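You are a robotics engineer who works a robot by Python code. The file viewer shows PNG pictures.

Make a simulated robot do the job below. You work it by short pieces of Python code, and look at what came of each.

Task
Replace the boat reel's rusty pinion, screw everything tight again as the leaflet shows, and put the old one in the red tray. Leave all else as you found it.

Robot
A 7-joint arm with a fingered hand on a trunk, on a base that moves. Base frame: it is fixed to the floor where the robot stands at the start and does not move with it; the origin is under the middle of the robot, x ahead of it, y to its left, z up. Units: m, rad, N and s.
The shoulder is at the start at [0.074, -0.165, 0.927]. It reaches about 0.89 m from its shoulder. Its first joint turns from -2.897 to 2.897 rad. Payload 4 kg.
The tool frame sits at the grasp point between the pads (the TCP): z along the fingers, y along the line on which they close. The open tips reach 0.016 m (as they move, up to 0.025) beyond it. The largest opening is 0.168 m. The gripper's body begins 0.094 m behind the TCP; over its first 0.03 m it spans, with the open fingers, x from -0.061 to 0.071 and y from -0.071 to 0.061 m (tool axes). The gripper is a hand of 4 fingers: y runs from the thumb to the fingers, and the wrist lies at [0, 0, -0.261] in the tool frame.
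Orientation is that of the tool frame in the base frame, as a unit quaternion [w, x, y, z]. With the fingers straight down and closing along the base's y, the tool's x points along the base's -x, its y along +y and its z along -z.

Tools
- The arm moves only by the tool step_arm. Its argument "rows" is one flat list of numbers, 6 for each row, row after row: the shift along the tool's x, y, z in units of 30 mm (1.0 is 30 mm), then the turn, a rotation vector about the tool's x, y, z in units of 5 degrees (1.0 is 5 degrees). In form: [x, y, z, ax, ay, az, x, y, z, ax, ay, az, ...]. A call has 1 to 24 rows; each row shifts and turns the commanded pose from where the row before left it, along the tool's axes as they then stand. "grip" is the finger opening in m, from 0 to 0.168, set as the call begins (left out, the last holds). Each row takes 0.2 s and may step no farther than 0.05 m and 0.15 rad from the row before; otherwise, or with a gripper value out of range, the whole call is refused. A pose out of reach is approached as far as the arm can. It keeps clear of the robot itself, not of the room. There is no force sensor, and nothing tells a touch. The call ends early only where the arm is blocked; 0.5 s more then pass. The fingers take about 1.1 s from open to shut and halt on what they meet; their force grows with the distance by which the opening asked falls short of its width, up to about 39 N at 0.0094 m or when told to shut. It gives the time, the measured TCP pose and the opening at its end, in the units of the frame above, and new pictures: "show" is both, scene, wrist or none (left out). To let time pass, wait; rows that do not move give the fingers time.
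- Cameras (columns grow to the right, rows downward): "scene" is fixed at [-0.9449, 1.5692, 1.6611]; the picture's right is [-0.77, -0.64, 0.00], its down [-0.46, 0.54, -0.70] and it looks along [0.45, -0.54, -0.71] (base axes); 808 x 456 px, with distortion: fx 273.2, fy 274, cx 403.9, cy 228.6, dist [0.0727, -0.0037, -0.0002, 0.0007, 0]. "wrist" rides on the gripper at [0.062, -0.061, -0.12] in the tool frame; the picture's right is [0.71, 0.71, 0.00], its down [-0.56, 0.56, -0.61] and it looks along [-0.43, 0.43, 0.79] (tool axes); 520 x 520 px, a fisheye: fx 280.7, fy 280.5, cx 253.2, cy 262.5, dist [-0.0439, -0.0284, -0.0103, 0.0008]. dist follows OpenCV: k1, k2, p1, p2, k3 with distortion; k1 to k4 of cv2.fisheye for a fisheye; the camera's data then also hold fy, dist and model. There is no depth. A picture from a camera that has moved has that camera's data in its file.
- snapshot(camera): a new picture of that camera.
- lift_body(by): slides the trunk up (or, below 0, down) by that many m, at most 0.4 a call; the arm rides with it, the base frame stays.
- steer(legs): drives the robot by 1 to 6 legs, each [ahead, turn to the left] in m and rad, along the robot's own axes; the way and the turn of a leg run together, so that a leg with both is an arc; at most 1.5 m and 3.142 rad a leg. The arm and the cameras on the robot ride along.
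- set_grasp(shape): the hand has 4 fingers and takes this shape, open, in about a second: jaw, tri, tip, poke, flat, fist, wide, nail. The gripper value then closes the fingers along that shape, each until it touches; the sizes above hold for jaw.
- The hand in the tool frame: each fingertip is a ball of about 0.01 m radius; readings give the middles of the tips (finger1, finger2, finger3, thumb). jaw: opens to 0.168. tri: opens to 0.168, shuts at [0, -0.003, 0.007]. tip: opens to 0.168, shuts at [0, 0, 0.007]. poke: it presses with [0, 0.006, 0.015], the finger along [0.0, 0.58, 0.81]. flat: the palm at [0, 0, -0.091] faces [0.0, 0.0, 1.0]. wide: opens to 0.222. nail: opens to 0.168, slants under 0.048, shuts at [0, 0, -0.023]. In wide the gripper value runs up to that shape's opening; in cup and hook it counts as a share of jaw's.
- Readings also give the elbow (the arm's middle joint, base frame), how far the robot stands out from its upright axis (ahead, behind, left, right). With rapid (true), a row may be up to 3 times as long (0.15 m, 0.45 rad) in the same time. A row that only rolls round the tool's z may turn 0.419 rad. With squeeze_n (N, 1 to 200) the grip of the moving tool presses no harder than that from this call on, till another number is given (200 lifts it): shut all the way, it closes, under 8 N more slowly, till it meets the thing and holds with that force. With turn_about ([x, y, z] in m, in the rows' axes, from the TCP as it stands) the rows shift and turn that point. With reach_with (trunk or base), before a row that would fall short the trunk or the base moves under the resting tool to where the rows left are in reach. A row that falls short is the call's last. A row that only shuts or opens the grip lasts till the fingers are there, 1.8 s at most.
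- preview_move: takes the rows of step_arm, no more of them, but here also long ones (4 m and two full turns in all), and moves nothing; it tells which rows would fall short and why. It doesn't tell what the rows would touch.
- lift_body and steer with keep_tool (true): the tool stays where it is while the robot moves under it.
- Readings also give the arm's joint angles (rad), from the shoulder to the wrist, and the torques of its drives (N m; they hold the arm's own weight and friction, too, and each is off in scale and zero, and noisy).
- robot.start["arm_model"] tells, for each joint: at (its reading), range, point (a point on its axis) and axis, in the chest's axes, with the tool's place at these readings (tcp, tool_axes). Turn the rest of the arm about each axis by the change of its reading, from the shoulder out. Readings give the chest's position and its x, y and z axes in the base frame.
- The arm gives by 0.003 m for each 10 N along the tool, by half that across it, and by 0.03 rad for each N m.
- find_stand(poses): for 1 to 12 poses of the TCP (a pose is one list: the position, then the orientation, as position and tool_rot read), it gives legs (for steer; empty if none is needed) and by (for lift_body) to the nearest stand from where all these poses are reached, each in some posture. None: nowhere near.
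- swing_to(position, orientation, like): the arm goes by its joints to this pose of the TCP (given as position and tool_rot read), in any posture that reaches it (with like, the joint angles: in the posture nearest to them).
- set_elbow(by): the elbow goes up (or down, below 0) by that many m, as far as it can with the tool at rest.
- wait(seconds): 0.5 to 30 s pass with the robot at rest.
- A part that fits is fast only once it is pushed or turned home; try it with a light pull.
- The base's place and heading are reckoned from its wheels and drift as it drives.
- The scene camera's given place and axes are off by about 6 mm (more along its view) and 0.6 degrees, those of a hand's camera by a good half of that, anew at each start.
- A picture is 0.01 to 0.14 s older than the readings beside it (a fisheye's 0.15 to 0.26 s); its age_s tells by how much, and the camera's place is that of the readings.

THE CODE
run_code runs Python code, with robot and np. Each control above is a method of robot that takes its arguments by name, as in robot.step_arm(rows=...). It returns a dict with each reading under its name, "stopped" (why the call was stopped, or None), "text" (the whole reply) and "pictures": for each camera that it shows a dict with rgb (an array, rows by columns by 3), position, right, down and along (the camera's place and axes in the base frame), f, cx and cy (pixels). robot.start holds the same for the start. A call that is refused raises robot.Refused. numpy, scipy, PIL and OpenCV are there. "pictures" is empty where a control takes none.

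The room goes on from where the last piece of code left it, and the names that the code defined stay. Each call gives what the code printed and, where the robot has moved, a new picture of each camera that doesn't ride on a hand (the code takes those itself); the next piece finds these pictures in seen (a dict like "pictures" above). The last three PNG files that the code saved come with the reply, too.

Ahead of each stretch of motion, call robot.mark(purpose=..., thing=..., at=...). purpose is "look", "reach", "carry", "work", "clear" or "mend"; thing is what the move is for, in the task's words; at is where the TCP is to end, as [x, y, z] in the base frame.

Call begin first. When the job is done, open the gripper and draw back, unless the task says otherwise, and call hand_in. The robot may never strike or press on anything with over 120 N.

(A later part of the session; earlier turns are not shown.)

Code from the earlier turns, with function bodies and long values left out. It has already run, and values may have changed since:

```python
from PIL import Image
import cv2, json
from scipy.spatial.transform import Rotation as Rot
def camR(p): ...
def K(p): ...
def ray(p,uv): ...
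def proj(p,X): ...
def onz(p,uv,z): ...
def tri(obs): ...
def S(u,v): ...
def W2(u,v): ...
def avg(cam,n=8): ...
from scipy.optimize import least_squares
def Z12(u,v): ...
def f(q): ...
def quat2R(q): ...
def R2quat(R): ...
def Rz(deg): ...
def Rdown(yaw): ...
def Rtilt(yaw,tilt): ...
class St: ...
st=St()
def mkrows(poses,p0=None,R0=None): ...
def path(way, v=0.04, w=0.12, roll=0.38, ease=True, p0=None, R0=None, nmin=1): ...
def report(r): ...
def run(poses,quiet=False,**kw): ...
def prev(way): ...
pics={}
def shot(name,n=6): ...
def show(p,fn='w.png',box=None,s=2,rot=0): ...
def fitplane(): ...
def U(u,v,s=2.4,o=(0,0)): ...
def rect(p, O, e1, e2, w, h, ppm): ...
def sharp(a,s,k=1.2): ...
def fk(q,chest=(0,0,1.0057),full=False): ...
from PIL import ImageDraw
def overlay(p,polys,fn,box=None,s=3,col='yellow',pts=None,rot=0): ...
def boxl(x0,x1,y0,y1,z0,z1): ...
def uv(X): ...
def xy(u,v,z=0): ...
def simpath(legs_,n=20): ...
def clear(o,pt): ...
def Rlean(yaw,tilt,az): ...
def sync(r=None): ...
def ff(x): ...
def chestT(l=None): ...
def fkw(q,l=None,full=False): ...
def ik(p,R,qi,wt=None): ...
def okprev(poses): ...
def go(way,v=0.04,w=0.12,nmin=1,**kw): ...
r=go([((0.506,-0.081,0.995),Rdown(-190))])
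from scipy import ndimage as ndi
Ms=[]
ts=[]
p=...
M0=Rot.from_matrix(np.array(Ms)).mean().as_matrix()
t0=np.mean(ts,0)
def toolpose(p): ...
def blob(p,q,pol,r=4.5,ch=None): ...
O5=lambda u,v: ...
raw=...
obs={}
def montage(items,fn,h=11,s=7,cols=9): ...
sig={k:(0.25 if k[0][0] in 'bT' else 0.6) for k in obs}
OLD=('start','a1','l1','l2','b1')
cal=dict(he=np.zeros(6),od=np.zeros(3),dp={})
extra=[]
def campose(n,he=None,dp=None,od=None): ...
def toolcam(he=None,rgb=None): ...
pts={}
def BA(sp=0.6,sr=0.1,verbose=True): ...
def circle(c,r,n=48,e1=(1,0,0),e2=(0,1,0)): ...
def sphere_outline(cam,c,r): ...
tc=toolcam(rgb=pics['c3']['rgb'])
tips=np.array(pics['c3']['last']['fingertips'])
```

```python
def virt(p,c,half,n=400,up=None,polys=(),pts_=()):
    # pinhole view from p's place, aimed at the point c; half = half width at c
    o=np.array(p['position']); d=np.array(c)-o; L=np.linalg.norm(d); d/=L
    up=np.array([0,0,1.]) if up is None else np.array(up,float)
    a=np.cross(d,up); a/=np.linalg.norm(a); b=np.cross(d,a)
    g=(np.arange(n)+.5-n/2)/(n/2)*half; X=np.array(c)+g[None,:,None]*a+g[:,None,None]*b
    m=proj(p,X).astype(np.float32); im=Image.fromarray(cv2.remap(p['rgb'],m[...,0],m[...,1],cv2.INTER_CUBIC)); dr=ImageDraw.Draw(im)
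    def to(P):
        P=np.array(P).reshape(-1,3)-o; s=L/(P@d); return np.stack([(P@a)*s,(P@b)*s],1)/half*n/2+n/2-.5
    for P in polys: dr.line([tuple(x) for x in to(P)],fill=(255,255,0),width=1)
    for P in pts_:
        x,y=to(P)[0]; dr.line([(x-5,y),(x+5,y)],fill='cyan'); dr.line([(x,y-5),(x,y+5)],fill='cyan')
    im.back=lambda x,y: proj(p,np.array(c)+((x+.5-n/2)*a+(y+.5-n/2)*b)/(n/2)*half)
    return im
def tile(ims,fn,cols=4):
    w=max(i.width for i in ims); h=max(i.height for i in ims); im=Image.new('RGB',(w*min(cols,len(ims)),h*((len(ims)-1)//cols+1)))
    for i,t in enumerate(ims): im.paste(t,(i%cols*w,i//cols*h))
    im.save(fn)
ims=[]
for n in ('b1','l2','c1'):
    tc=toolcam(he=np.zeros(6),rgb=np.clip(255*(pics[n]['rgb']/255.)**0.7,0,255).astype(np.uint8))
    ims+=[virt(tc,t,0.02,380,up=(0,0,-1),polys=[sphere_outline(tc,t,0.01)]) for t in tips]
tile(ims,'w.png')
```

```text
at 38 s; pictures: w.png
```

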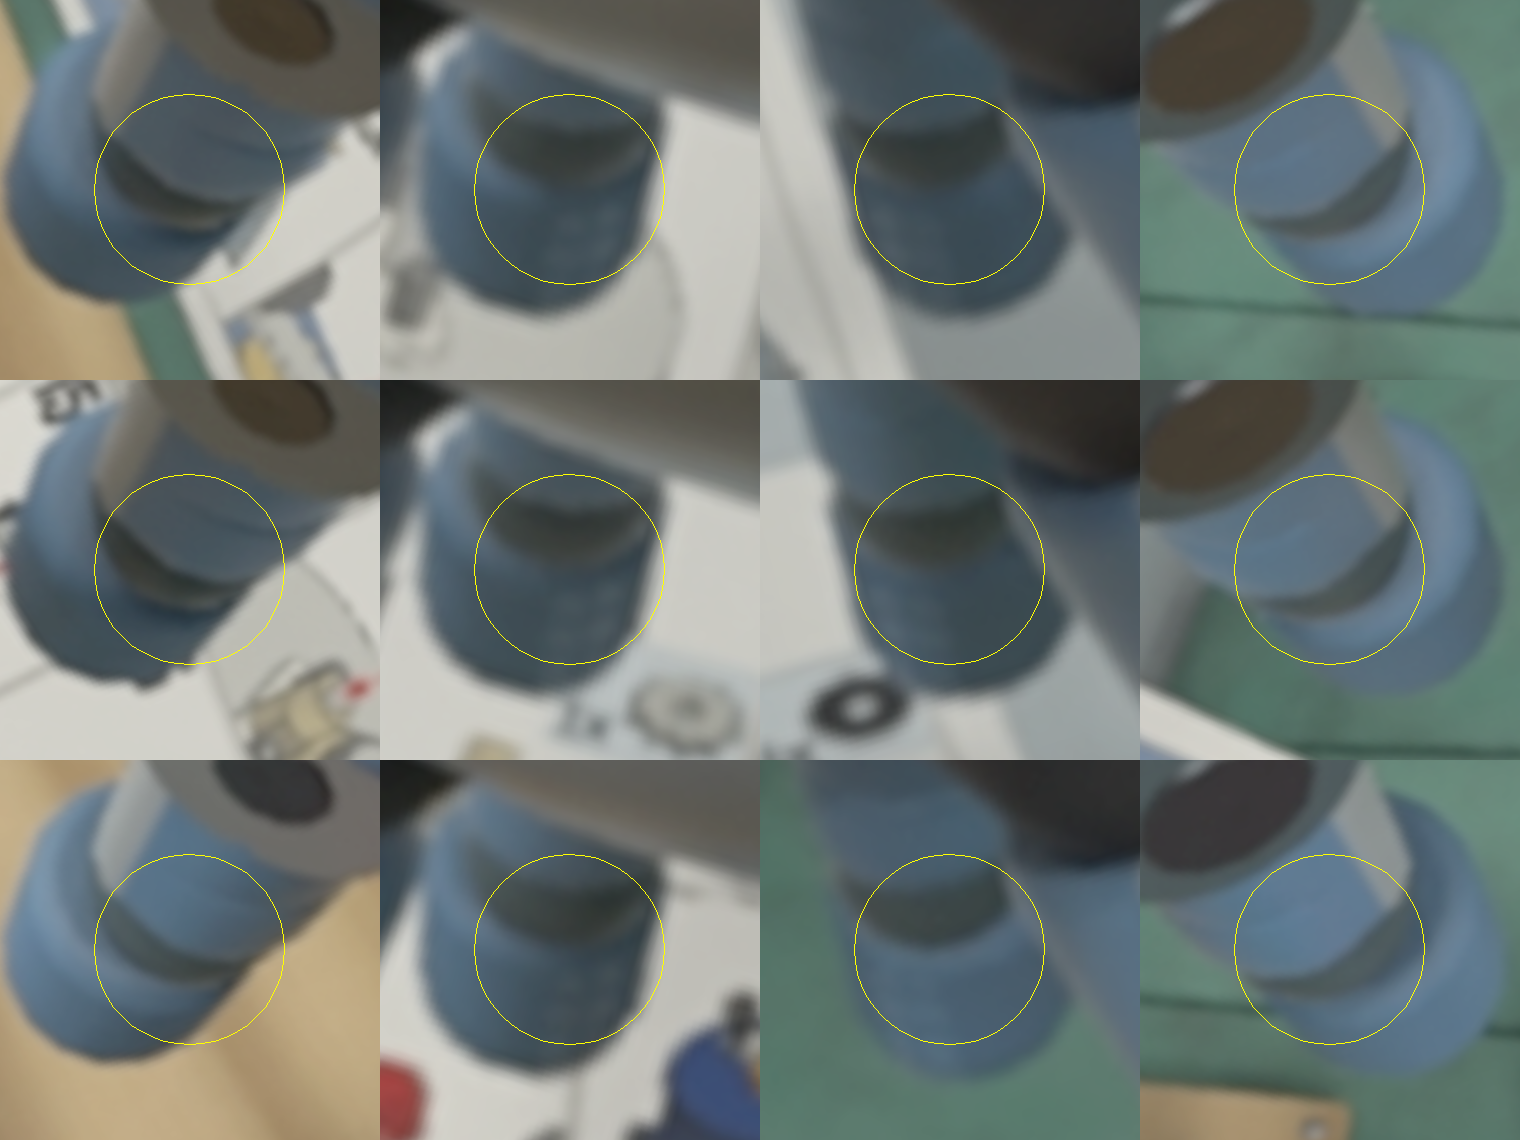

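```python
def edge_pts(p,c,r,angs,up=(0,0,-1),span=0.004,ch=None):
    # strongest edge along radial lines around the point c (as seen from p); returns pixels
    o=np.array(p['position']); d=np.array(c)-o; d/=np.linalg.norm(d); a=np.cross(d,up); a/=np.linalg.norm(a); b=np.cross(d,a); out=[]
    g=p['rgb'].astype(float)
    for t in np.radians(angs):
        rr=np.linspace(r-span,r+span,81); X=np.array(c)+rr[:,None]*(np.cos(t)*a+np.sin(t)*b); m=proj(p,X)
        v=np.stack([ndi.map_coordinates(g[...,k],[m[:,1],m[:,0]],order=3) for k in range(3)],1)
        gr=np.linalg.norm(np.gradient(ndi.gaussian_filter1d(v,3,axis=0),axis=0),axis=1); out.append(m[np.argmax(gr)])
    return np.array(out)
E=[]
for i,n,angs,r_ in [(0,'c1',range(45,100,8),0.012),(1,'b1',range(40,150,8),0.0125),(2,'b1',range(40,140,8),0.0125),(3,'c1',range(80,135,8),0.012)]:
    tc=toolcam(he=np.zeros(6),rgb=pics[n]['rgb']); E.append(edge_pts(tc,tips[i],r_,angs))
def tipres(he,r_):
    tc=toolcam(he=he); o=[]
    for i,e in enumerate(E):
        d=ray(tc,e); w_=tips[i]-tc['position']; o.append((np.linalg.norm(np.cross(d,w_),axis=1)-r_)*1000)
    return o
for r_ in (0.010,0.011,0.012):
    extra[:]=[lambda he,r_=r_: np.concatenate(tipres(he,r_))/1.5]; BA(verbose=False); print([np.round(x,1) for x in tipres(cal['he'],r_)])
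```

```text
cost 37.3 206 he [-3.35  0.03 -1.73 -0.48 -0.09  0.02] sd [0.62 0.61 0.54 0.13 0.13 0.1 ] od [-1.87  0.76 -0.14]
[array([ 3.2,  0.7,  0.4,  0. , -0.3, -0.5, -0. ]), array([ 0.4, -0. , -0.3, -0.4, -0.4, -0.5, -0.6, -0.6, -0.4, -0.7, -0.5,  0.2,  0.5,  0.9]), array([ 1.9,  1.6,  0.8,  0.4, -0.1, -0.5, -0.7, -0.7, -1.1, -1.2, -0.6, -1. , -1.1]), array([-0.6,  2.6,  3.1,  3.6,  3.1,  4.2, -0.8])]
cost 35.2 206 he [-3.57 -0.02 -0.09 -0.48 -0.06  0.01] sd [0.63 0.62 0.52 0.13 0.13 0.1 ] od [-2.33  0.62 -0.14]
[array([ 2.7,  0.3,  0. , -0.3, -0.6, -0.8, -0.2]), array([-0.1, -0.4, -0.6, -0.5, -0.4, -0.3, -0.3, -0.3, -0.2, -0.4, -0.4,  0.1,  0.2,  0.4]), array([ 1.5,  1.3,  0.7,  0.5,  0. , -0.3, -0.5, -0.5, -0.9, -1.1, -0.8, -1.3, -1.6]), array([-1.1,  2.1,  2.5,  3. ,  2.5,  3.5, -1.5])]
cost 35.2 206 he [-3.75 -0.08  1.54 -0.48 -0.04  0.01] sd [0.63 0.63 0.52 0.13 0.13 0.11] od [-2.83  0.47 -0.14]
[array([ 2.2, -0.2, -0.3, -0.6, -0.9, -1. , -0.4]), array([-0.5, -0.7, -0.7, -0.5, -0.3, -0.1, -0.1, -0. ,  0.1, -0.2, -0.2,  0.1,  0. ,  0. ]), array([ 1.2,  1.2,  0.7,  0.6,  0.2, -0.1, -0.3, -0.3, -0.8, -1.1, -0.8, -1.6, -2. ]), array([-1.6,  1.6,  2. ,  2.4,  1.9,  2.8, -2.3])]
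at 38 s; pictures: none, as the robot has not moved
```

```python
extra[:]=[lambda he: np.concatenate(tipres(he,0.010))/1.5]; BA()
C=lambda n: campose(n)
nut,res=tri([(C('c2'),U(369,410)),(C('c3'),U(599,494)),(C('a1'),U(612,250)),(C('start'),O5(568,742))]); print(nut,res)
kR,res=tri([(C('c2'),U(387,557)),(C('c3'),U(745,558)),(C('a1'),U(471,268)),(C('start'),O5(415,727))]); print(kR,res)
kL,res=tri([(C('c3'),U(441,472)),(C('a1'),U(753,269))]); print(kL,res)
cen=(pts['sB']+pts['sF']+pts['sL'])/3; print('centre',cen,[np.linalg.norm((pts[k]-cen)[:2]) for k in('sB','sF','sL')],uv(cen),uv(nut))
def cyl(c,r,z0,z1): return [circle((c[0],c[1],z),r) for z in (z0,z1)]
def gam(p,g=0.7):
    q=dict(p); q['rgb']=np.clip(255*(p['rgb']/255.)**g,0,255).astype(np.uint8); return q
P=cyl(nut,0.009,0.936,0.949)+cyl(kR,0.0075,0.955,0.955)+cyl(kL,0.0075,0.955,0.955)+cyl(cen,0.051,0.91,0.91)
tile([virt(gam(C(n)),nut-[0,0,0.01],0.065,720,polys=P) for n in('c2','c3','a1','start')],'w.png',2)
```

```text
cost 37.3 206 he [-3.35  0.03 -1.73 -0.48 -0.09  0.02] sd [0.62 0.61 0.54 0.13 0.13 0.1 ] od [-1.87  0.76 -0.14]
a1 [-1.54  0.33 -0.12  0.04  0.13  0.05]
b1 [ 1.02 -0.5   0.47 -0.03 -0.05 -0.  ]
c0 [-1.08  0.79 -0.17  0.06  0.07 -0.06]
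c1 [ 1.12 -0.03  0.36  0.01 -0.05 -0.1 ]
c2 [-0.27 -0.73 -0.29 -0.12  0.02 -0.05]
c3 [ 0.26 -0.   -0.22  0.03  0.01  0.15]
start [ 0.17  0.15 -0.    0.02 -0.    0.01]
P1 [0.6448 0.0199 0.8116] [0.74 0.8  1.79] res 0.33
T1 [ 0.6989 -0.1475  0.8202] [0.7  0.49 1.49] res 0.18
T2 [ 0.6875 -0.1102  0.8202] [0.62 0.44 1.39] res 0.13
T3 [ 0.676  -0.0728  0.8203] [0.57 0.44 1.32] res 0.19
boltBL [0.5343 0.0212 0.8089] [0.58 0.63 1.64] res 0.21
boltBR [ 0.5696 -0.0958  0.8087] [0.49 0.46 1.28] res 0.22
boltFL [ 0.4173 -0.0141  0.8087] [0.79 0.68 1.36] res 0.21
boltFR [ 0.453  -0.1309  0.8076] [0.84 0.77 1.5 ] res 0.05
pg1 [ 0.6484 -0.1528  0.8193] [0.79 0.74 2.27] res 0.44
pg2 [0.7152 0.0377 0.8201] [0.99 1.04 1.87] res 0.65
pgA [0.4089 0.0639 0.8108] [1.44 1.31 2.89] res 0.09
pgB [0.4616 0.0793 0.8191] [1.08 1.35 2.75] res 0.09
pgR [ 0.8085 -0.1789  0.8093] [3.61 1.13 5.75] res 0.15
sB [ 0.5544 -0.0637  0.8832] [0.55 0.51 1.44] res 0.26
sF [ 0.4475 -0.0965  0.8817] [1.06 0.92 1.89] res 0.11
sL [0.4746 0.0047 0.8813] [0.81 0.68 1.75] res 0.37
[ 0.5003 -0.0802  0.943 ] [array([ 0.4, -0.5]), array([0.6, 0.9]), array([0.5, 0.3]), array([-0.1, -0.2])]
[ 0.5129 -0.1228  0.9538] [array([-0.3, -0.4]), array([0.6, 0.2]), array([0.2, 0.2]), array([-0. , -0.1])]
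[ 0.4872 -0.0377  0.9536] [array([0.9, 0. ]), array([0.8, 0. ])]
centre [ 0.4922 -0.0518  0.8821] [np.float64(0.06338299885010368), np.float64(0.06317587958043855), np.float64(0.05919524685920496)] [ 0.4548 -0.195   0.8821] [ 0.4542 -0.2245  0.943 ]
at 38 s; pictures: w.png
```

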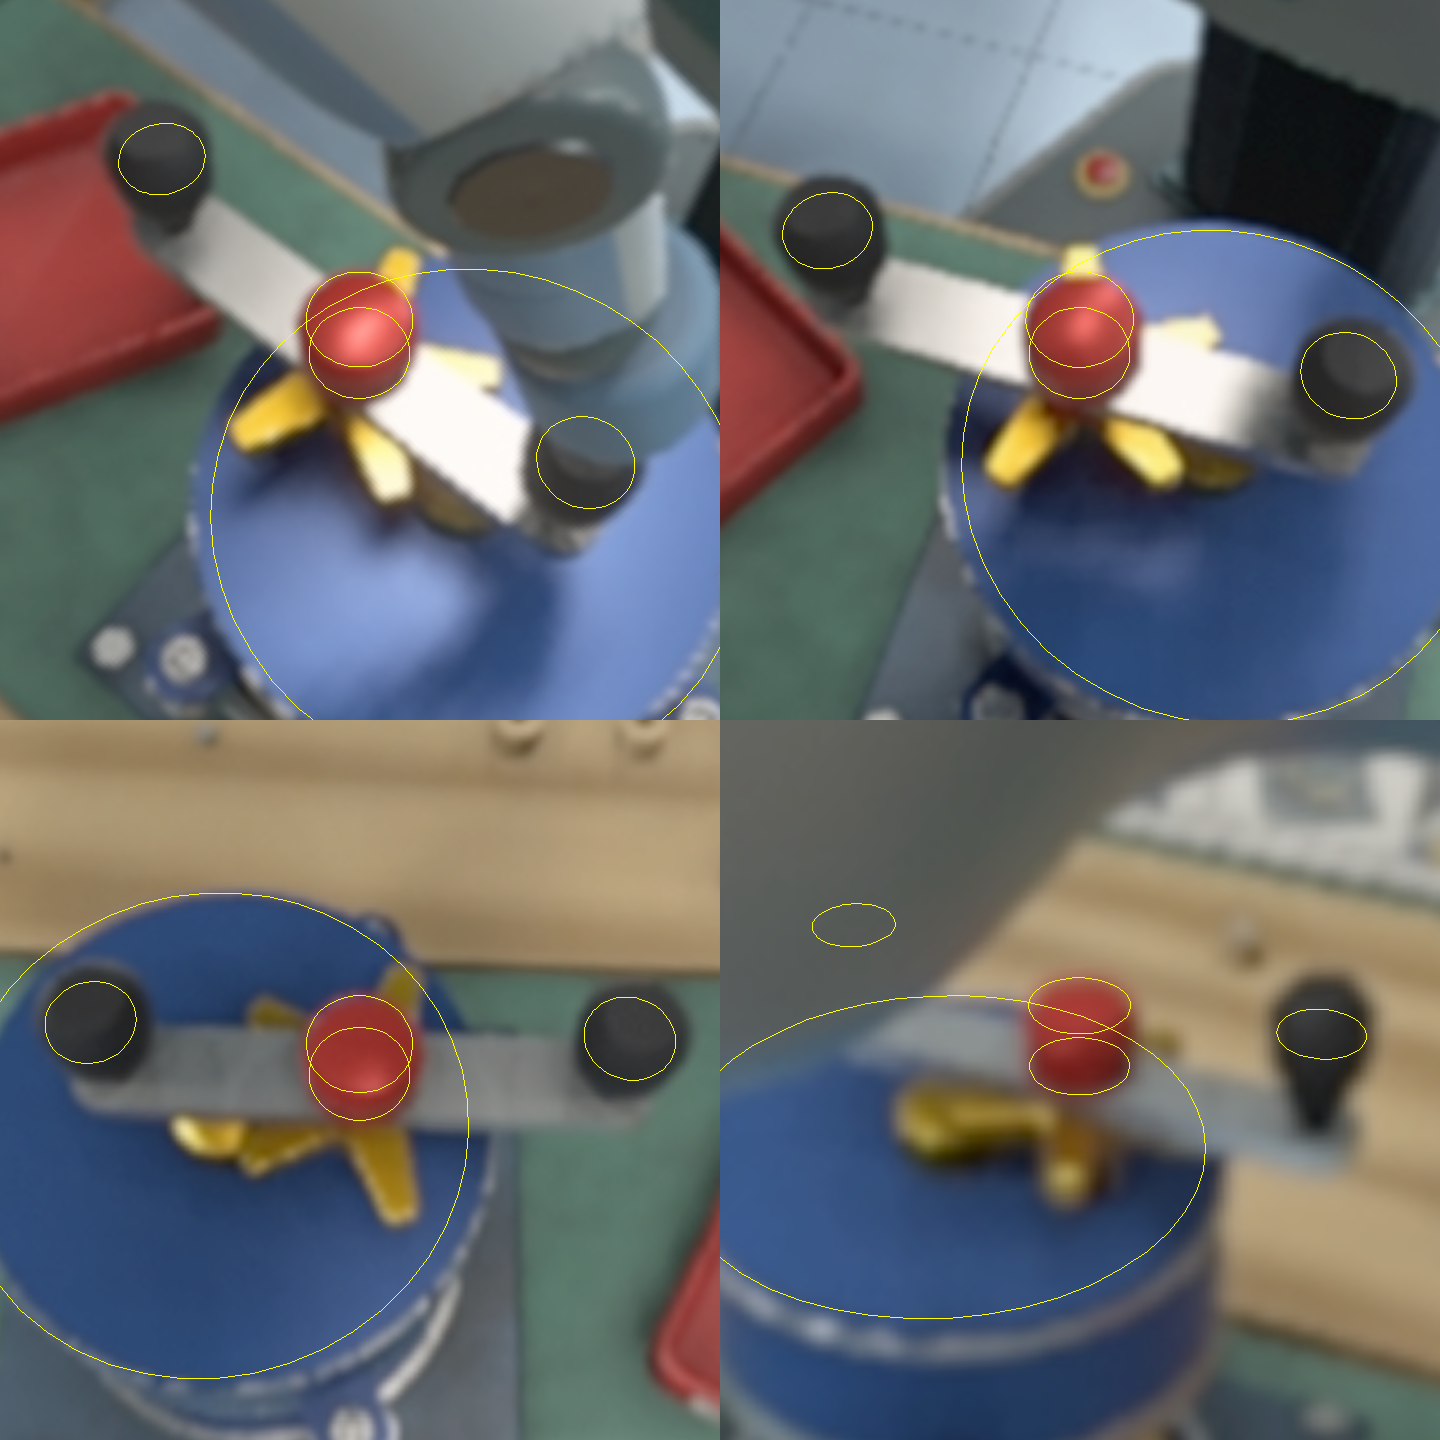

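```python
robot.mark(purpose='reach',thing='the red crank nut',at=[0.5003,-0.0802,0.952])
r=go([((0.5003,-0.0802,0.990),Rdown(-199))],nmin=5,grip=0.030); print(r['joint angles'],r['fingertips'])
p=shot('n0',8)
tips=np.array(r['fingertips']); tc=toolcam(rgb=gam(p)['rgb'])
overlay(tc,[sphere_outline(tc,t,0.01) for t in tips]+[circle((0,0,z),0.0358) for z in (-0.003,)],'w.png',(90,110,410,400),4.4)
```

```text
t 39.4 pos [0.501, -0.0806, 0.9886] err mm [ 0.7 -0.4 -1.4] rot err deg [-0.02 -0.11 -0.11] grip 0.0771 stopped None
[0.944, -2.1, 0.176, 1.908, 0.005, 1.058, 2.864] [[0.0512, 0.0001, 0.0069], [-0.0001, 0.0509, 0.0067], [-0.0509, -0.0008, 0.007], [0.0006, -0.0468, 0.0074]]
at 40 s; pictures: scene, w.png
```

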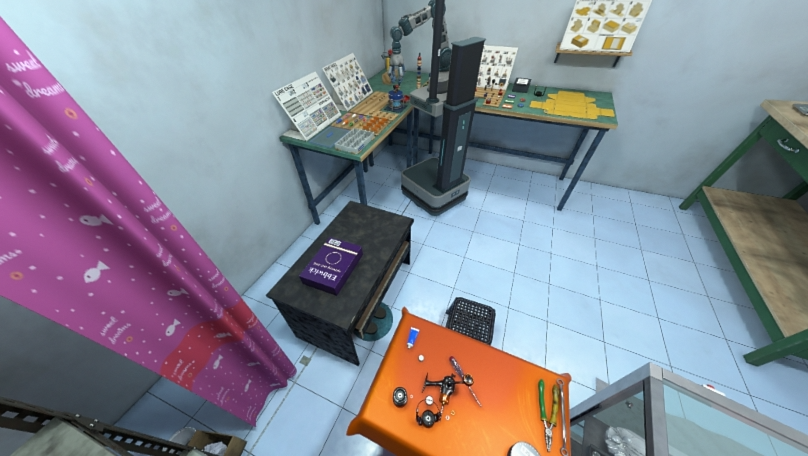

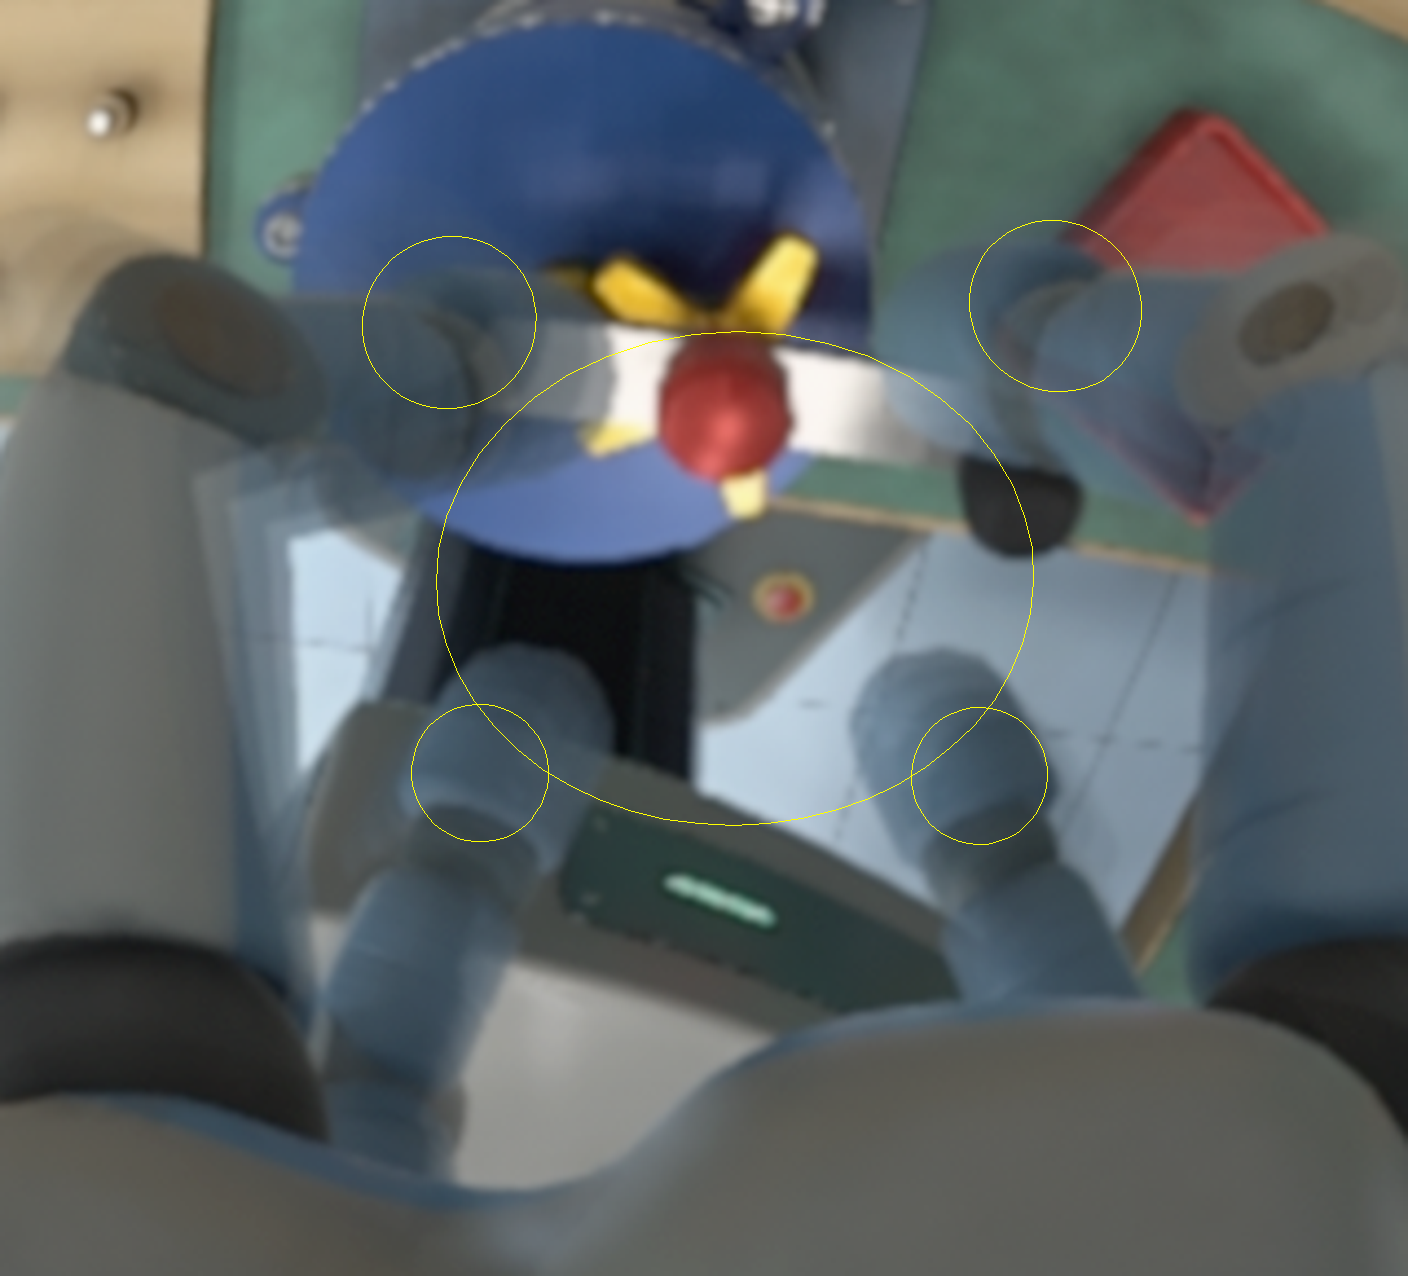

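```python
def rd(t=0.5):
    r=robot.wait(seconds=t); st.last=r; return r
r=rd(); report(r); print(r['fingertips'])
p=shot('n0',8)
tips_n=np.array(r['fingertips']); tips=np.array(pics['c3']['last']['fingertips']); tc=toolcam(rgb=gam(p)['rgb'])
overlay(tc,[sphere_outline(tc,t,0.01) for t in tips_n]+[circle((0,0,z),0.0358) for z in (-0.003,)],'w.png',(90,110,410,400),4.4)
print(toolpose(p)[0])
Image.fromarray(avg('scene')['rgb'][30:120,360:440]).resize((960,1080),Image.LANCZOS).save('s.png')
```

```text
t 40.5 pos [0.501, -0.0805, 0.9886] err mm [ 0.7 -0.3 -1.4] rot err deg [-0.02 -0.11 -0.  ] grip 0.031 stopped None
[[0.0151, -0.0001, 0.0015], [0.0001, 0.0161, 0.0024], [-0.0166, 0.0, 0.0025], [-0.0004, -0.0193, 0.0031]]
[ 0.5    -0.081   0.9894]
at 41 s; pictures: scene, w.png, s.png
```

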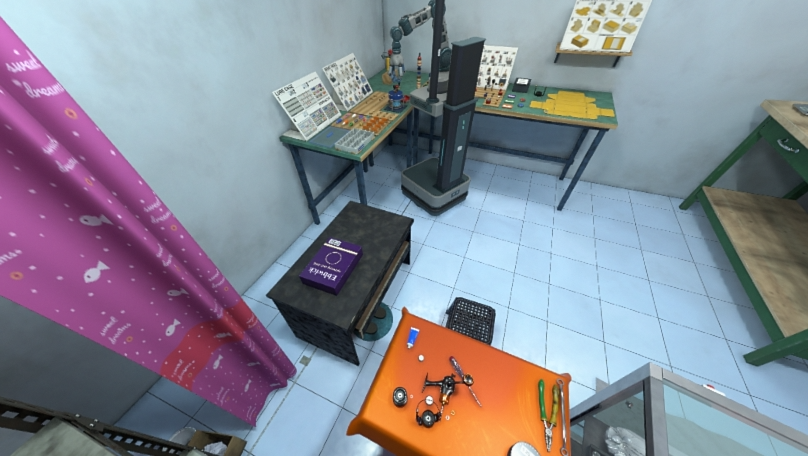

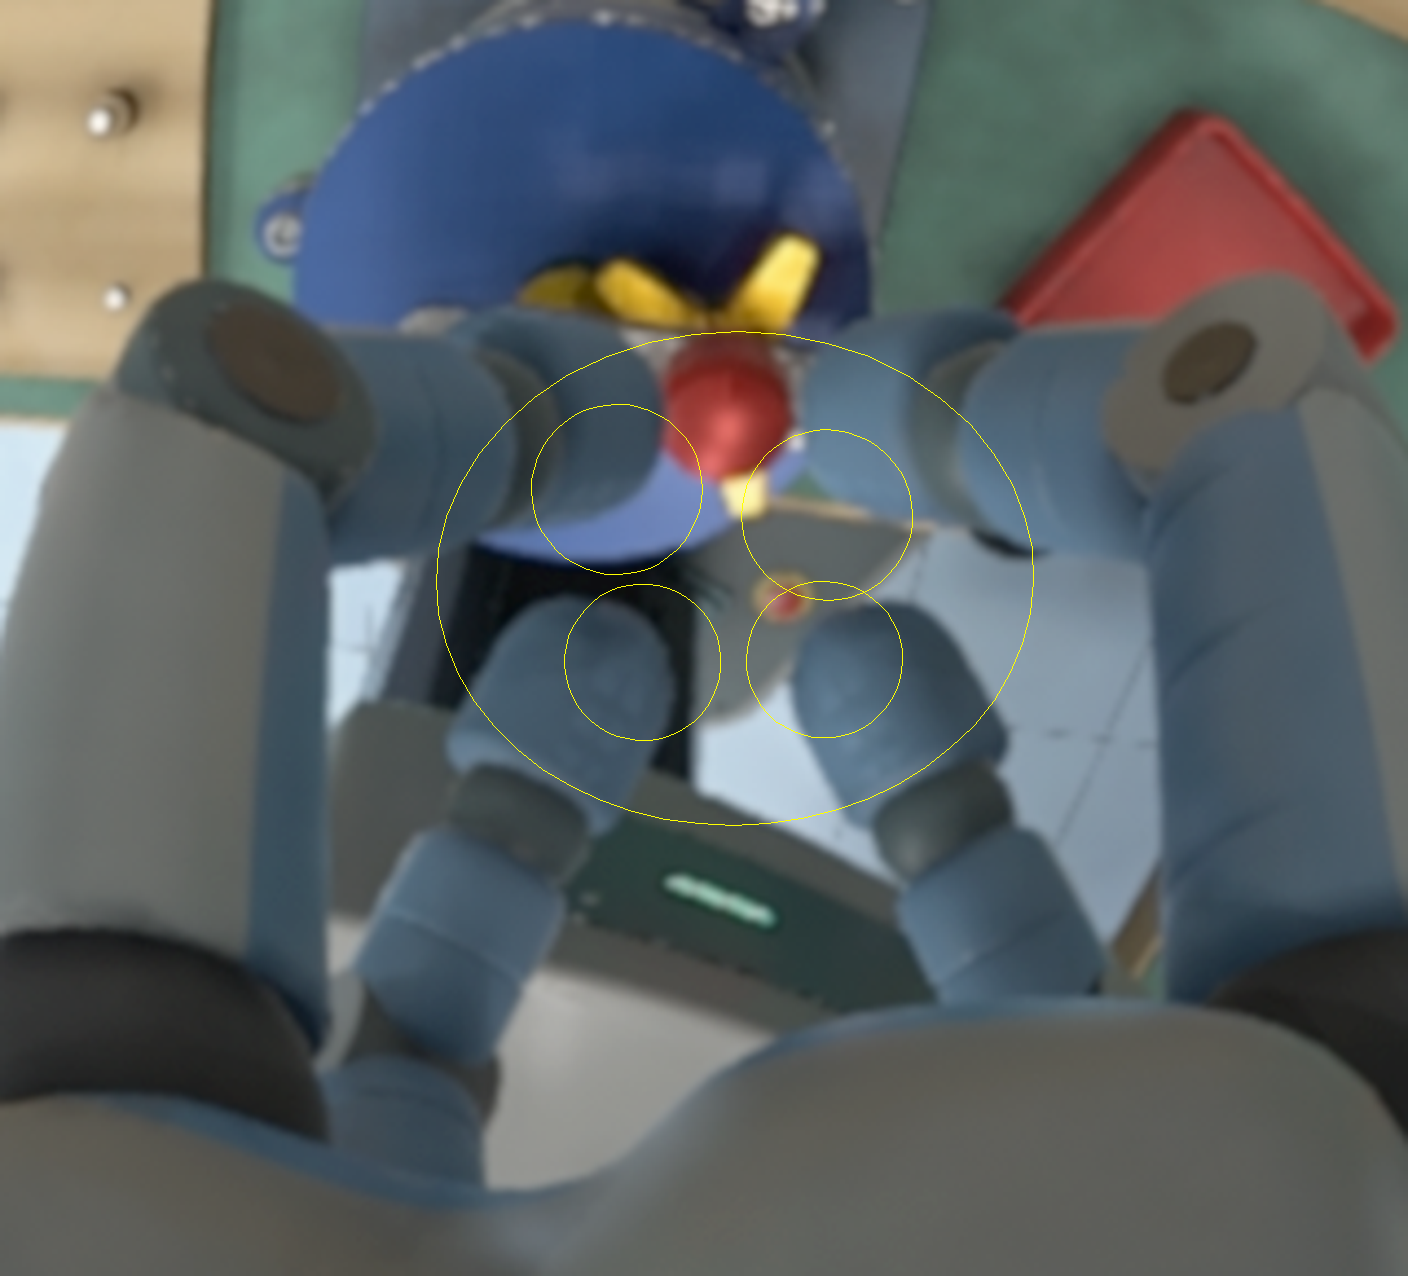

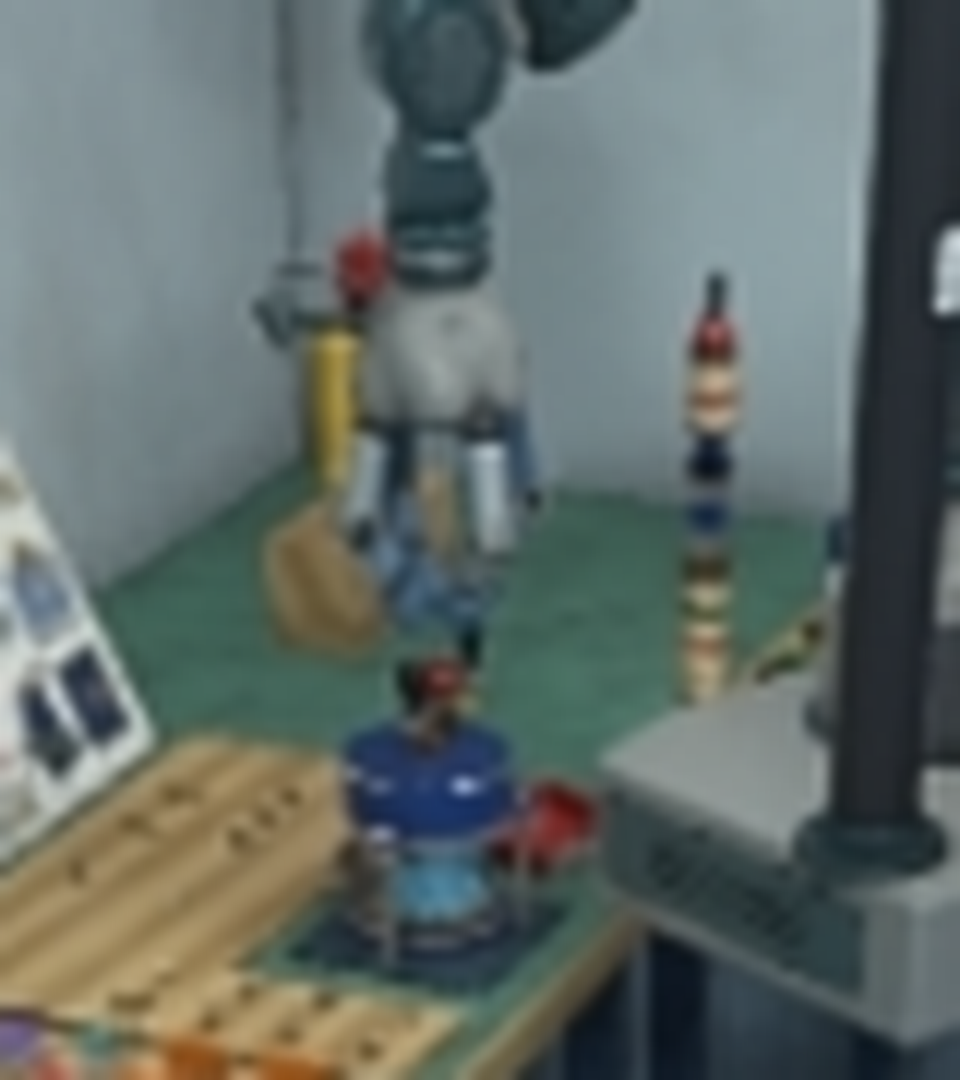

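```python
r=rd(); print(r['text'])
p=shot('n0',8)
tips_n=np.array(r['fingertips']); tc=toolcam(rgb=gam(p)['rgb'])
overlay(tc,[sphere_outline(tc,t,0.01) for t in tips_n]+[circle((0,0,z),0.0358) for z in (-0.003,)],'w.png',(90,110,410,400),4.4)
```

```text
clock: 41.0
position: [0.501, -0.0805, 0.9886]
tool_rot: [0.0, 0.986, -0.165, 0.001]
grip_width: 0.0307
shape: jaw
fingertips: [[0.0242, 0.0003, 0.0069], [0.0007, 0.0242, 0.0063], [-0.0245, -0.0011, 0.005], [-0.0003, -0.0235, 0.0067]]
joint angles: [0.944, -2.1, 0.176, 1.908, 0.005, 1.058, 2.864]
joint torques: [0.05, 0.13, -15.49, -6.21, -0.01, -0.05, -0.01]
elbow: [0.3482, -0.2992, 1.3597]
trunk travel left (down, up): [-0.59, 0.0]
robot x, y, heading: [0.1705, -0.2026, -0.192]
stands out: [0.391, 0.262, 0.267, 0.267]
chest position: [0.1725, -0.2057, 1.107]
chest axes: [[0.982, -0.1889, 0.0], [0.1889, 0.982, 0.0], [0.0, 0.0, 1.0]]
at 41 s; pictures: scene, w.png
```

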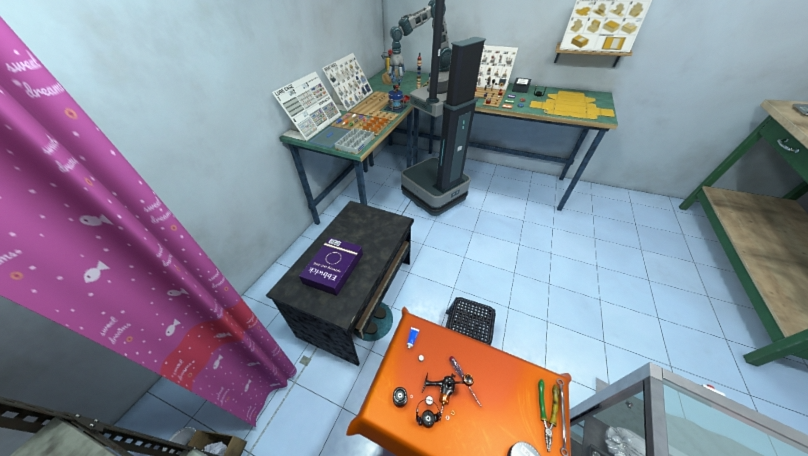

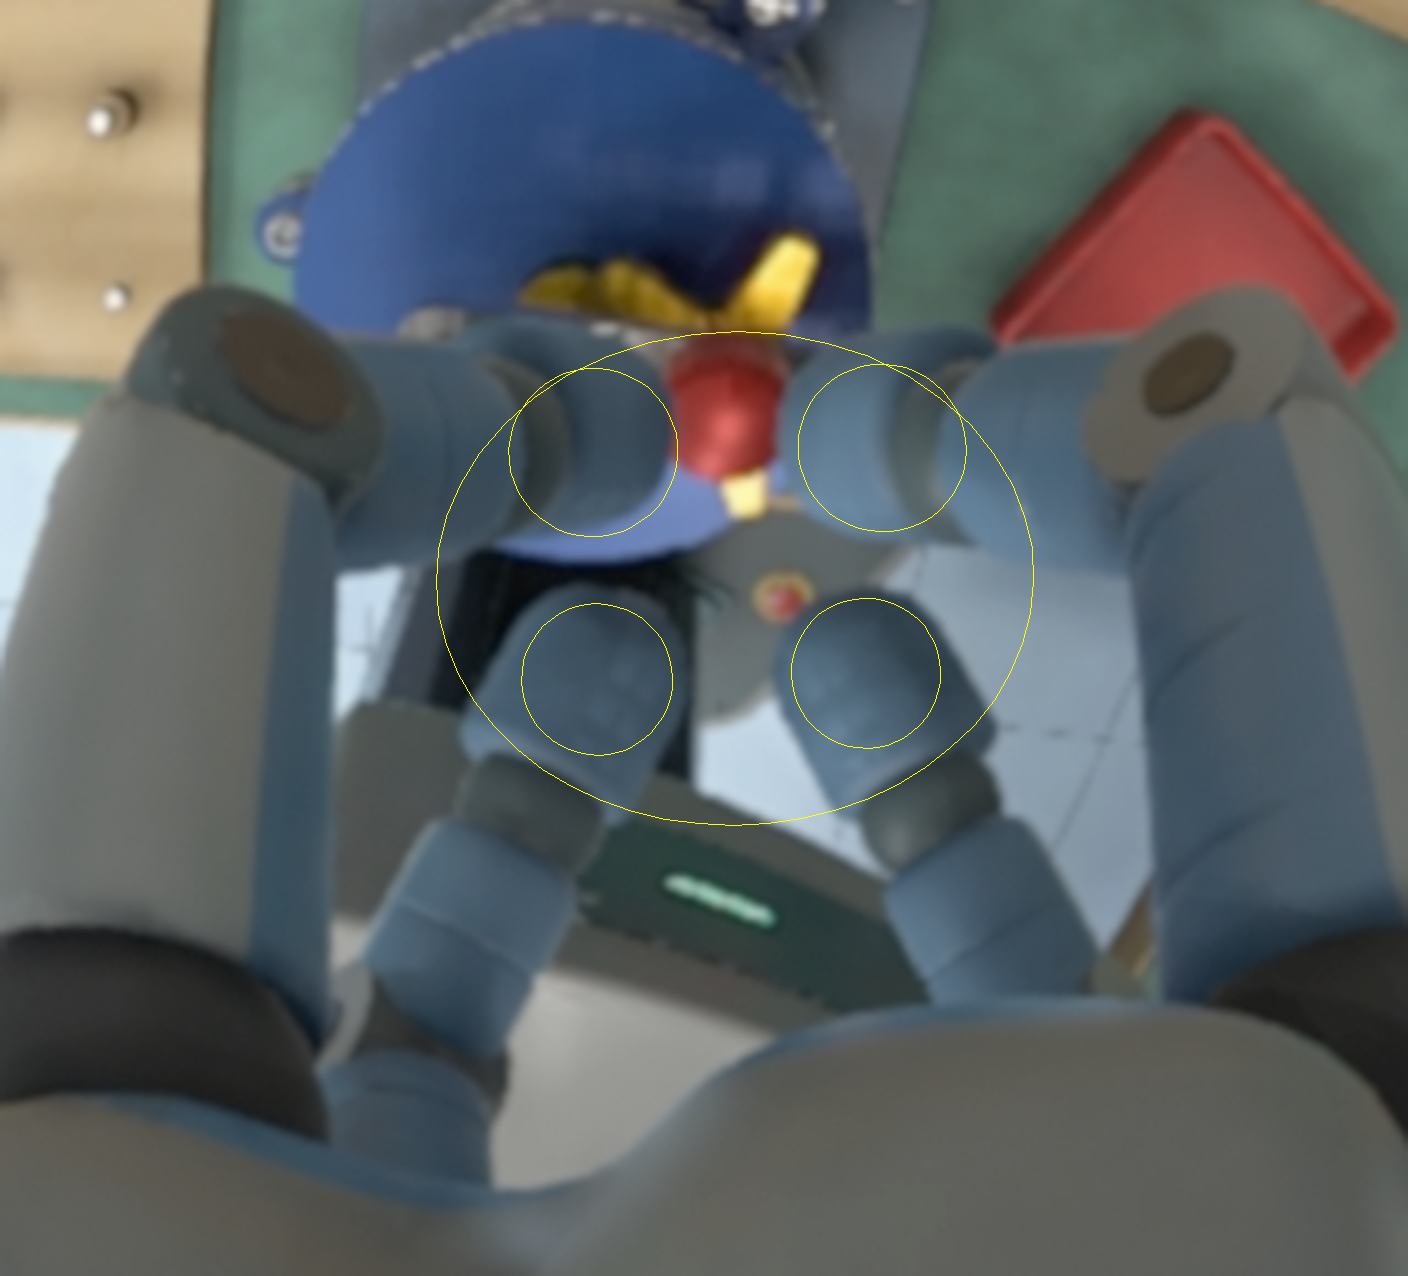

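```python
for i in range(3):
    r=rd(); print(r['clock'],r['grip_width'],r['fingertips'],r['position'])
p=shot('n0',8); tips_n=np.array(r['fingertips'])
tc=toolcam(rgb=gam(p)['rgb'])
E2=[edge_pts(tc,tips_n[i],0.012,angs,span=0.003) for i,angs in [(0,range(-20,50,8)),(1,range(10,130,8)),(2,range(50,170,8)),(3,range(130,200,8))]]
def tipres2(he,r_):
    tc=toolcam(he=he); o=[]
    for T,EE in((tips,E),(tips_n,E2)):
        for i,e in enumerate(EE):
            d=ray(tc,e); w_=T[i]-tc['position']; o.append((np.linalg.norm(np.cross(d,w_),axis=1)-r_)*1000)
    return o
im=overlay(tc,[sphere_outline(tc,t,0.012) for t in tips_n],'w.png',(160,150,360,330),6); d=ImageDraw.Draw(im)
for e in E2:
    for q in e:
        x,y=(q+.5-[160,150])*6-.5; d.ellipse([x-2,y-2,x+2,y+2],fill='red')
im.save('w.png')
print([np.round(x,1) for x in tipres2(cal['he'],0.012)])
```

```text
41.5 0.0306 [[0.0251, -0.0002, 0.007], [0.0003, 0.0244, 0.0068], [-0.0243, -0.0002, 0.0069], [-0.0003, -0.0235, 0.0067]] [0.501, -0.0805, 0.9886]
42.1 0.0306 [[0.0251, -0.0002, 0.007], [0.0003, 0.0244, 0.0068], [-0.0243, -0.0002, 0.0069], [-0.0003, -0.0235, 0.0067]] [0.501, -0.0805, 0.9886]
42.6 0.0306 [[0.0251, -0.0002, 0.007], [0.0003, 0.0244, 0.0068], [-0.0243, -0.0002, 0.0069], [-0.0003, -0.0235, 0.0067]] [0.501, -0.0805, 0.9886]
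[array([ 1.2, -1.3, -1.6, -2. , -2.3, -2.5, -2. ]), array([-1.6, -2. , -2.3, -2.4, -2.4, -2.5, -2.6, -2.6, -2.4, -2.7, -2.5, -1.8, -1.5, -1.1]), array([-0.1, -0.4, -1.2, -1.6, -2.1, -2.5, -2.7, -2.7, -3.1, -3.2, -2.6, -3. , -3.1]), array([-2.6,  0.6,  1.1,  1.6,  1.1,  2.2, -2.8]), array([-2. , -1.8,  2.5,  1.8, -0.1, -0.5, -0.5, -0.3,  0.2]), array([-1.6, -1.6, -2. , -1.8,  0.9,  2.4, -0.8,  0.2, -1.8, -2. , -2.2, -1.8, -1.7, -1.3, -0.9]), array([ 0.8,  0.4, -0.5,  2.6,  2.6,  2.6, -1.6, -1.7, -1.9, -2. , -2.3,  2.6,  1.8,  0.8,  0.3]), array([-1.5, -2.3, -2.6, -2.6,  2. , -2.6, -1.8,  2.5,  2.6])]
at 43 s; pictures: scene, w.png
```

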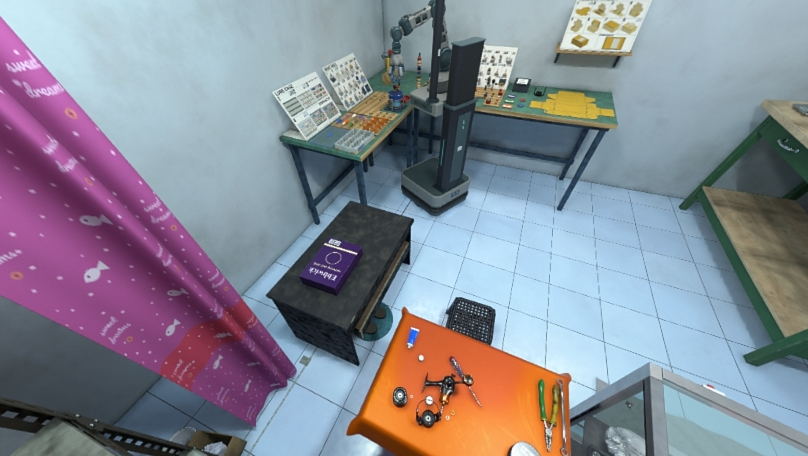

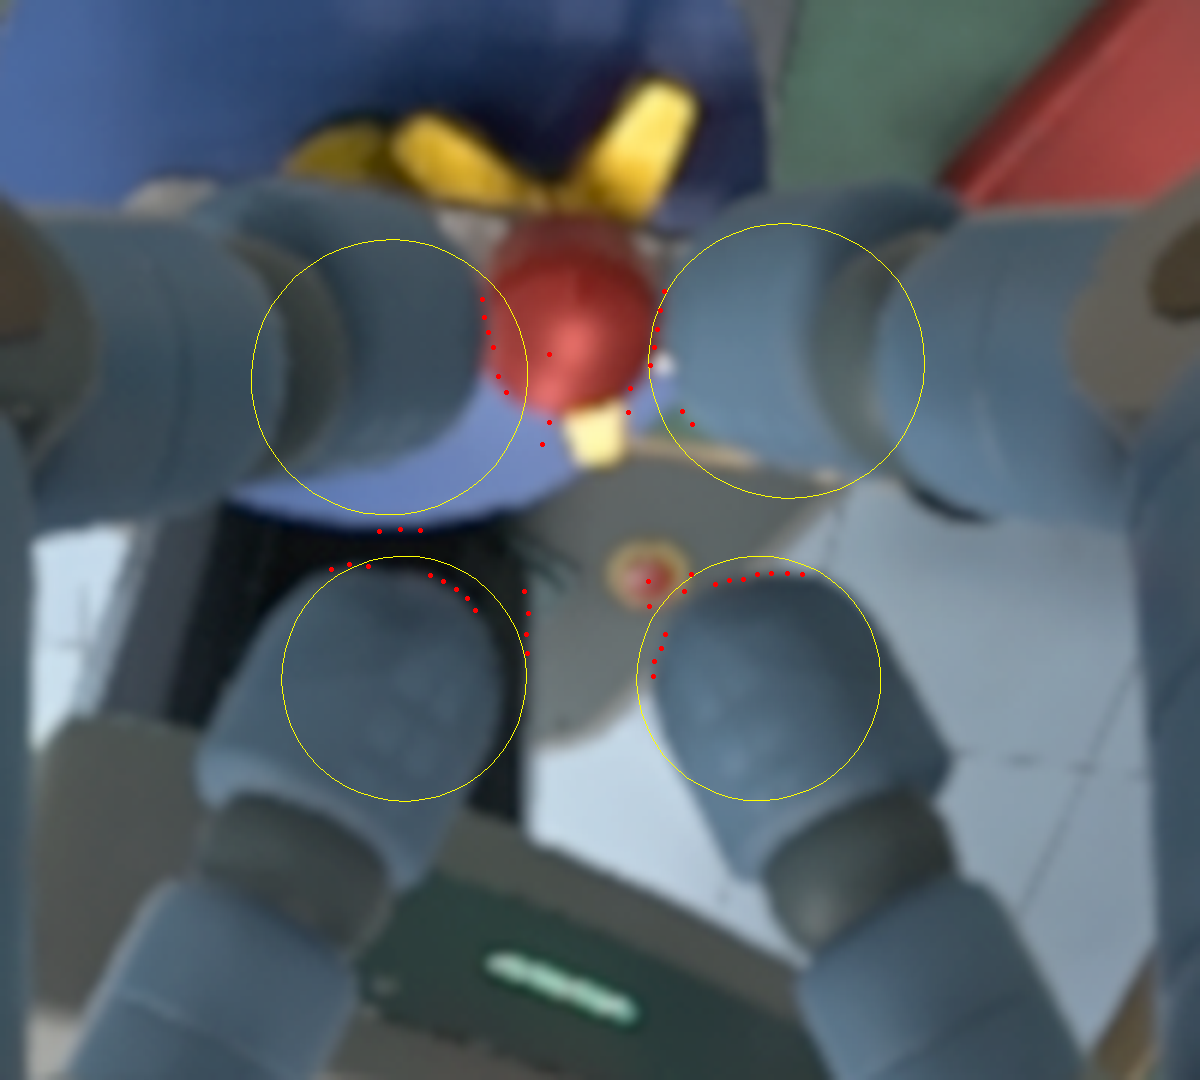

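```python
def contour(p,c,feat,th,half=0.03,s=6):
    q=proj(p,np.array(c)); L=np.linalg.norm(np.array(c)-p['position']); h=half/L*280
    xs=q[0]+np.arange(-int(h*s),int(h*s)+1)/s; ys=q[1]+np.arange(-int(h*s),int(h*s)+1)/s; X,Y=np.meshgrid(xs,ys)
    a=cv2.remap(p['rgb'].astype(np.float32),X.astype(np.float32),Y.astype(np.float32),cv2.INTER_CUBIC); m=feat(a)>th
    lab,n=ndi.label(m); k=lab[lab.shape[0]//2,lab.shape[1]//2]
    if k==0: k=1+np.argmax(ndi.sum(m,lab,range(1,n+1)))
    cs,_=cv2.findContours((lab==k).astype(np.uint8),cv2.RETR_EXTERNAL,cv2.CHAIN_APPROX_NONE); cc=cs[0][::6,0,:]
    return np.stack([xs[0]+cc[:,0]/s,ys[0]+cc[:,1]/s],1)
def hulldist(p,P,Q):
    # signed distance (px) of the pixels Q from the outline of the convex hull of the points P
    m=proj(p,P); from scipy.spatial import ConvexHull
    eq=ConvexHull(m).equations; return (Q@eq[:,:2].T+eq[:,2]).max(1)
def hullline(p,P):
    from scipy.spatial import ConvexHull
    v=ConvexHull(proj(p,P)).vertices; return P[np.r_[v,v[0]]]
red=lambda a:(a[...,0]-0.5*(a[...,1]+a[...,2])-np.abs(a[...,1]-a[...,2]))/(a.sum(-1)/3+25)
def nutpts(x): return np.concatenate([circle((x[0],x[1],x[2]),x[4]),circle((x[0],x[1],x[3]-0.002),x[4]),circle((x[0],x[1],x[3]),x[4]-0.002)])
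cs={n:contour(C(n),nut,red,0.35,0.02) for n in('c2','c3','a1','start')}
s=least_squares(lambda x:np.concatenate([hulldist(C(n),nutpts(x),cs[n]) for n in cs]),[nut[0],nut[1],0.935,0.949,0.0098],loss='soft_l1',f_scale=0.4,x_scale=1e-3); print(s.x,np.std(s.fun)); nutx=s.x
tile([virt(gam(C(n)),nut,0.02,380,polys=[hullline(C(n),nutpts(s.x))]) for n in cs],'w.png',4)
r=robot.set_grasp(shape='tip'); st.last=r; print(r['text'])
```

```text
[ 0.5006 -0.0801  0.9343  0.9494  0.0098] 1.1692174620541582
clock: 43.5
position: [0.501, -0.0805, 0.9887]
tool_rot: [0.0, 0.986, -0.165, 0.001]
grip_width: 0.1679
shape: tip
fingertips: [[0.12, -0.0003, -0.0085], [0.0001, 0.0911, 0.0077], [-0.1195, -0.0005, -0.0099], [-0.0004, -0.093, 0.0069]]
joint angles: [0.944, -2.1, 0.176, 1.908, 0.005, 1.058, 2.864]
joint torques: [-0.02, -0.12, -15.45, -6.3, -0.06, -0.03, 0.03]
elbow: [0.3482, -0.2992, 1.3597]
trunk travel left (down, up): [-0.59, 0.0]
robot x, y, heading: [0.1705, -0.2026, -0.192]
stands out: [0.432, 0.262, 0.289, 0.267]
chest position: [0.1725, -0.2057, 1.107]
chest axes: [[0.982, -0.1889, 0.0], [0.1889, 0.982, 0.0], [0.0, 0.0, 1.0]]
at 43 s; pictures: scene, w.png
```

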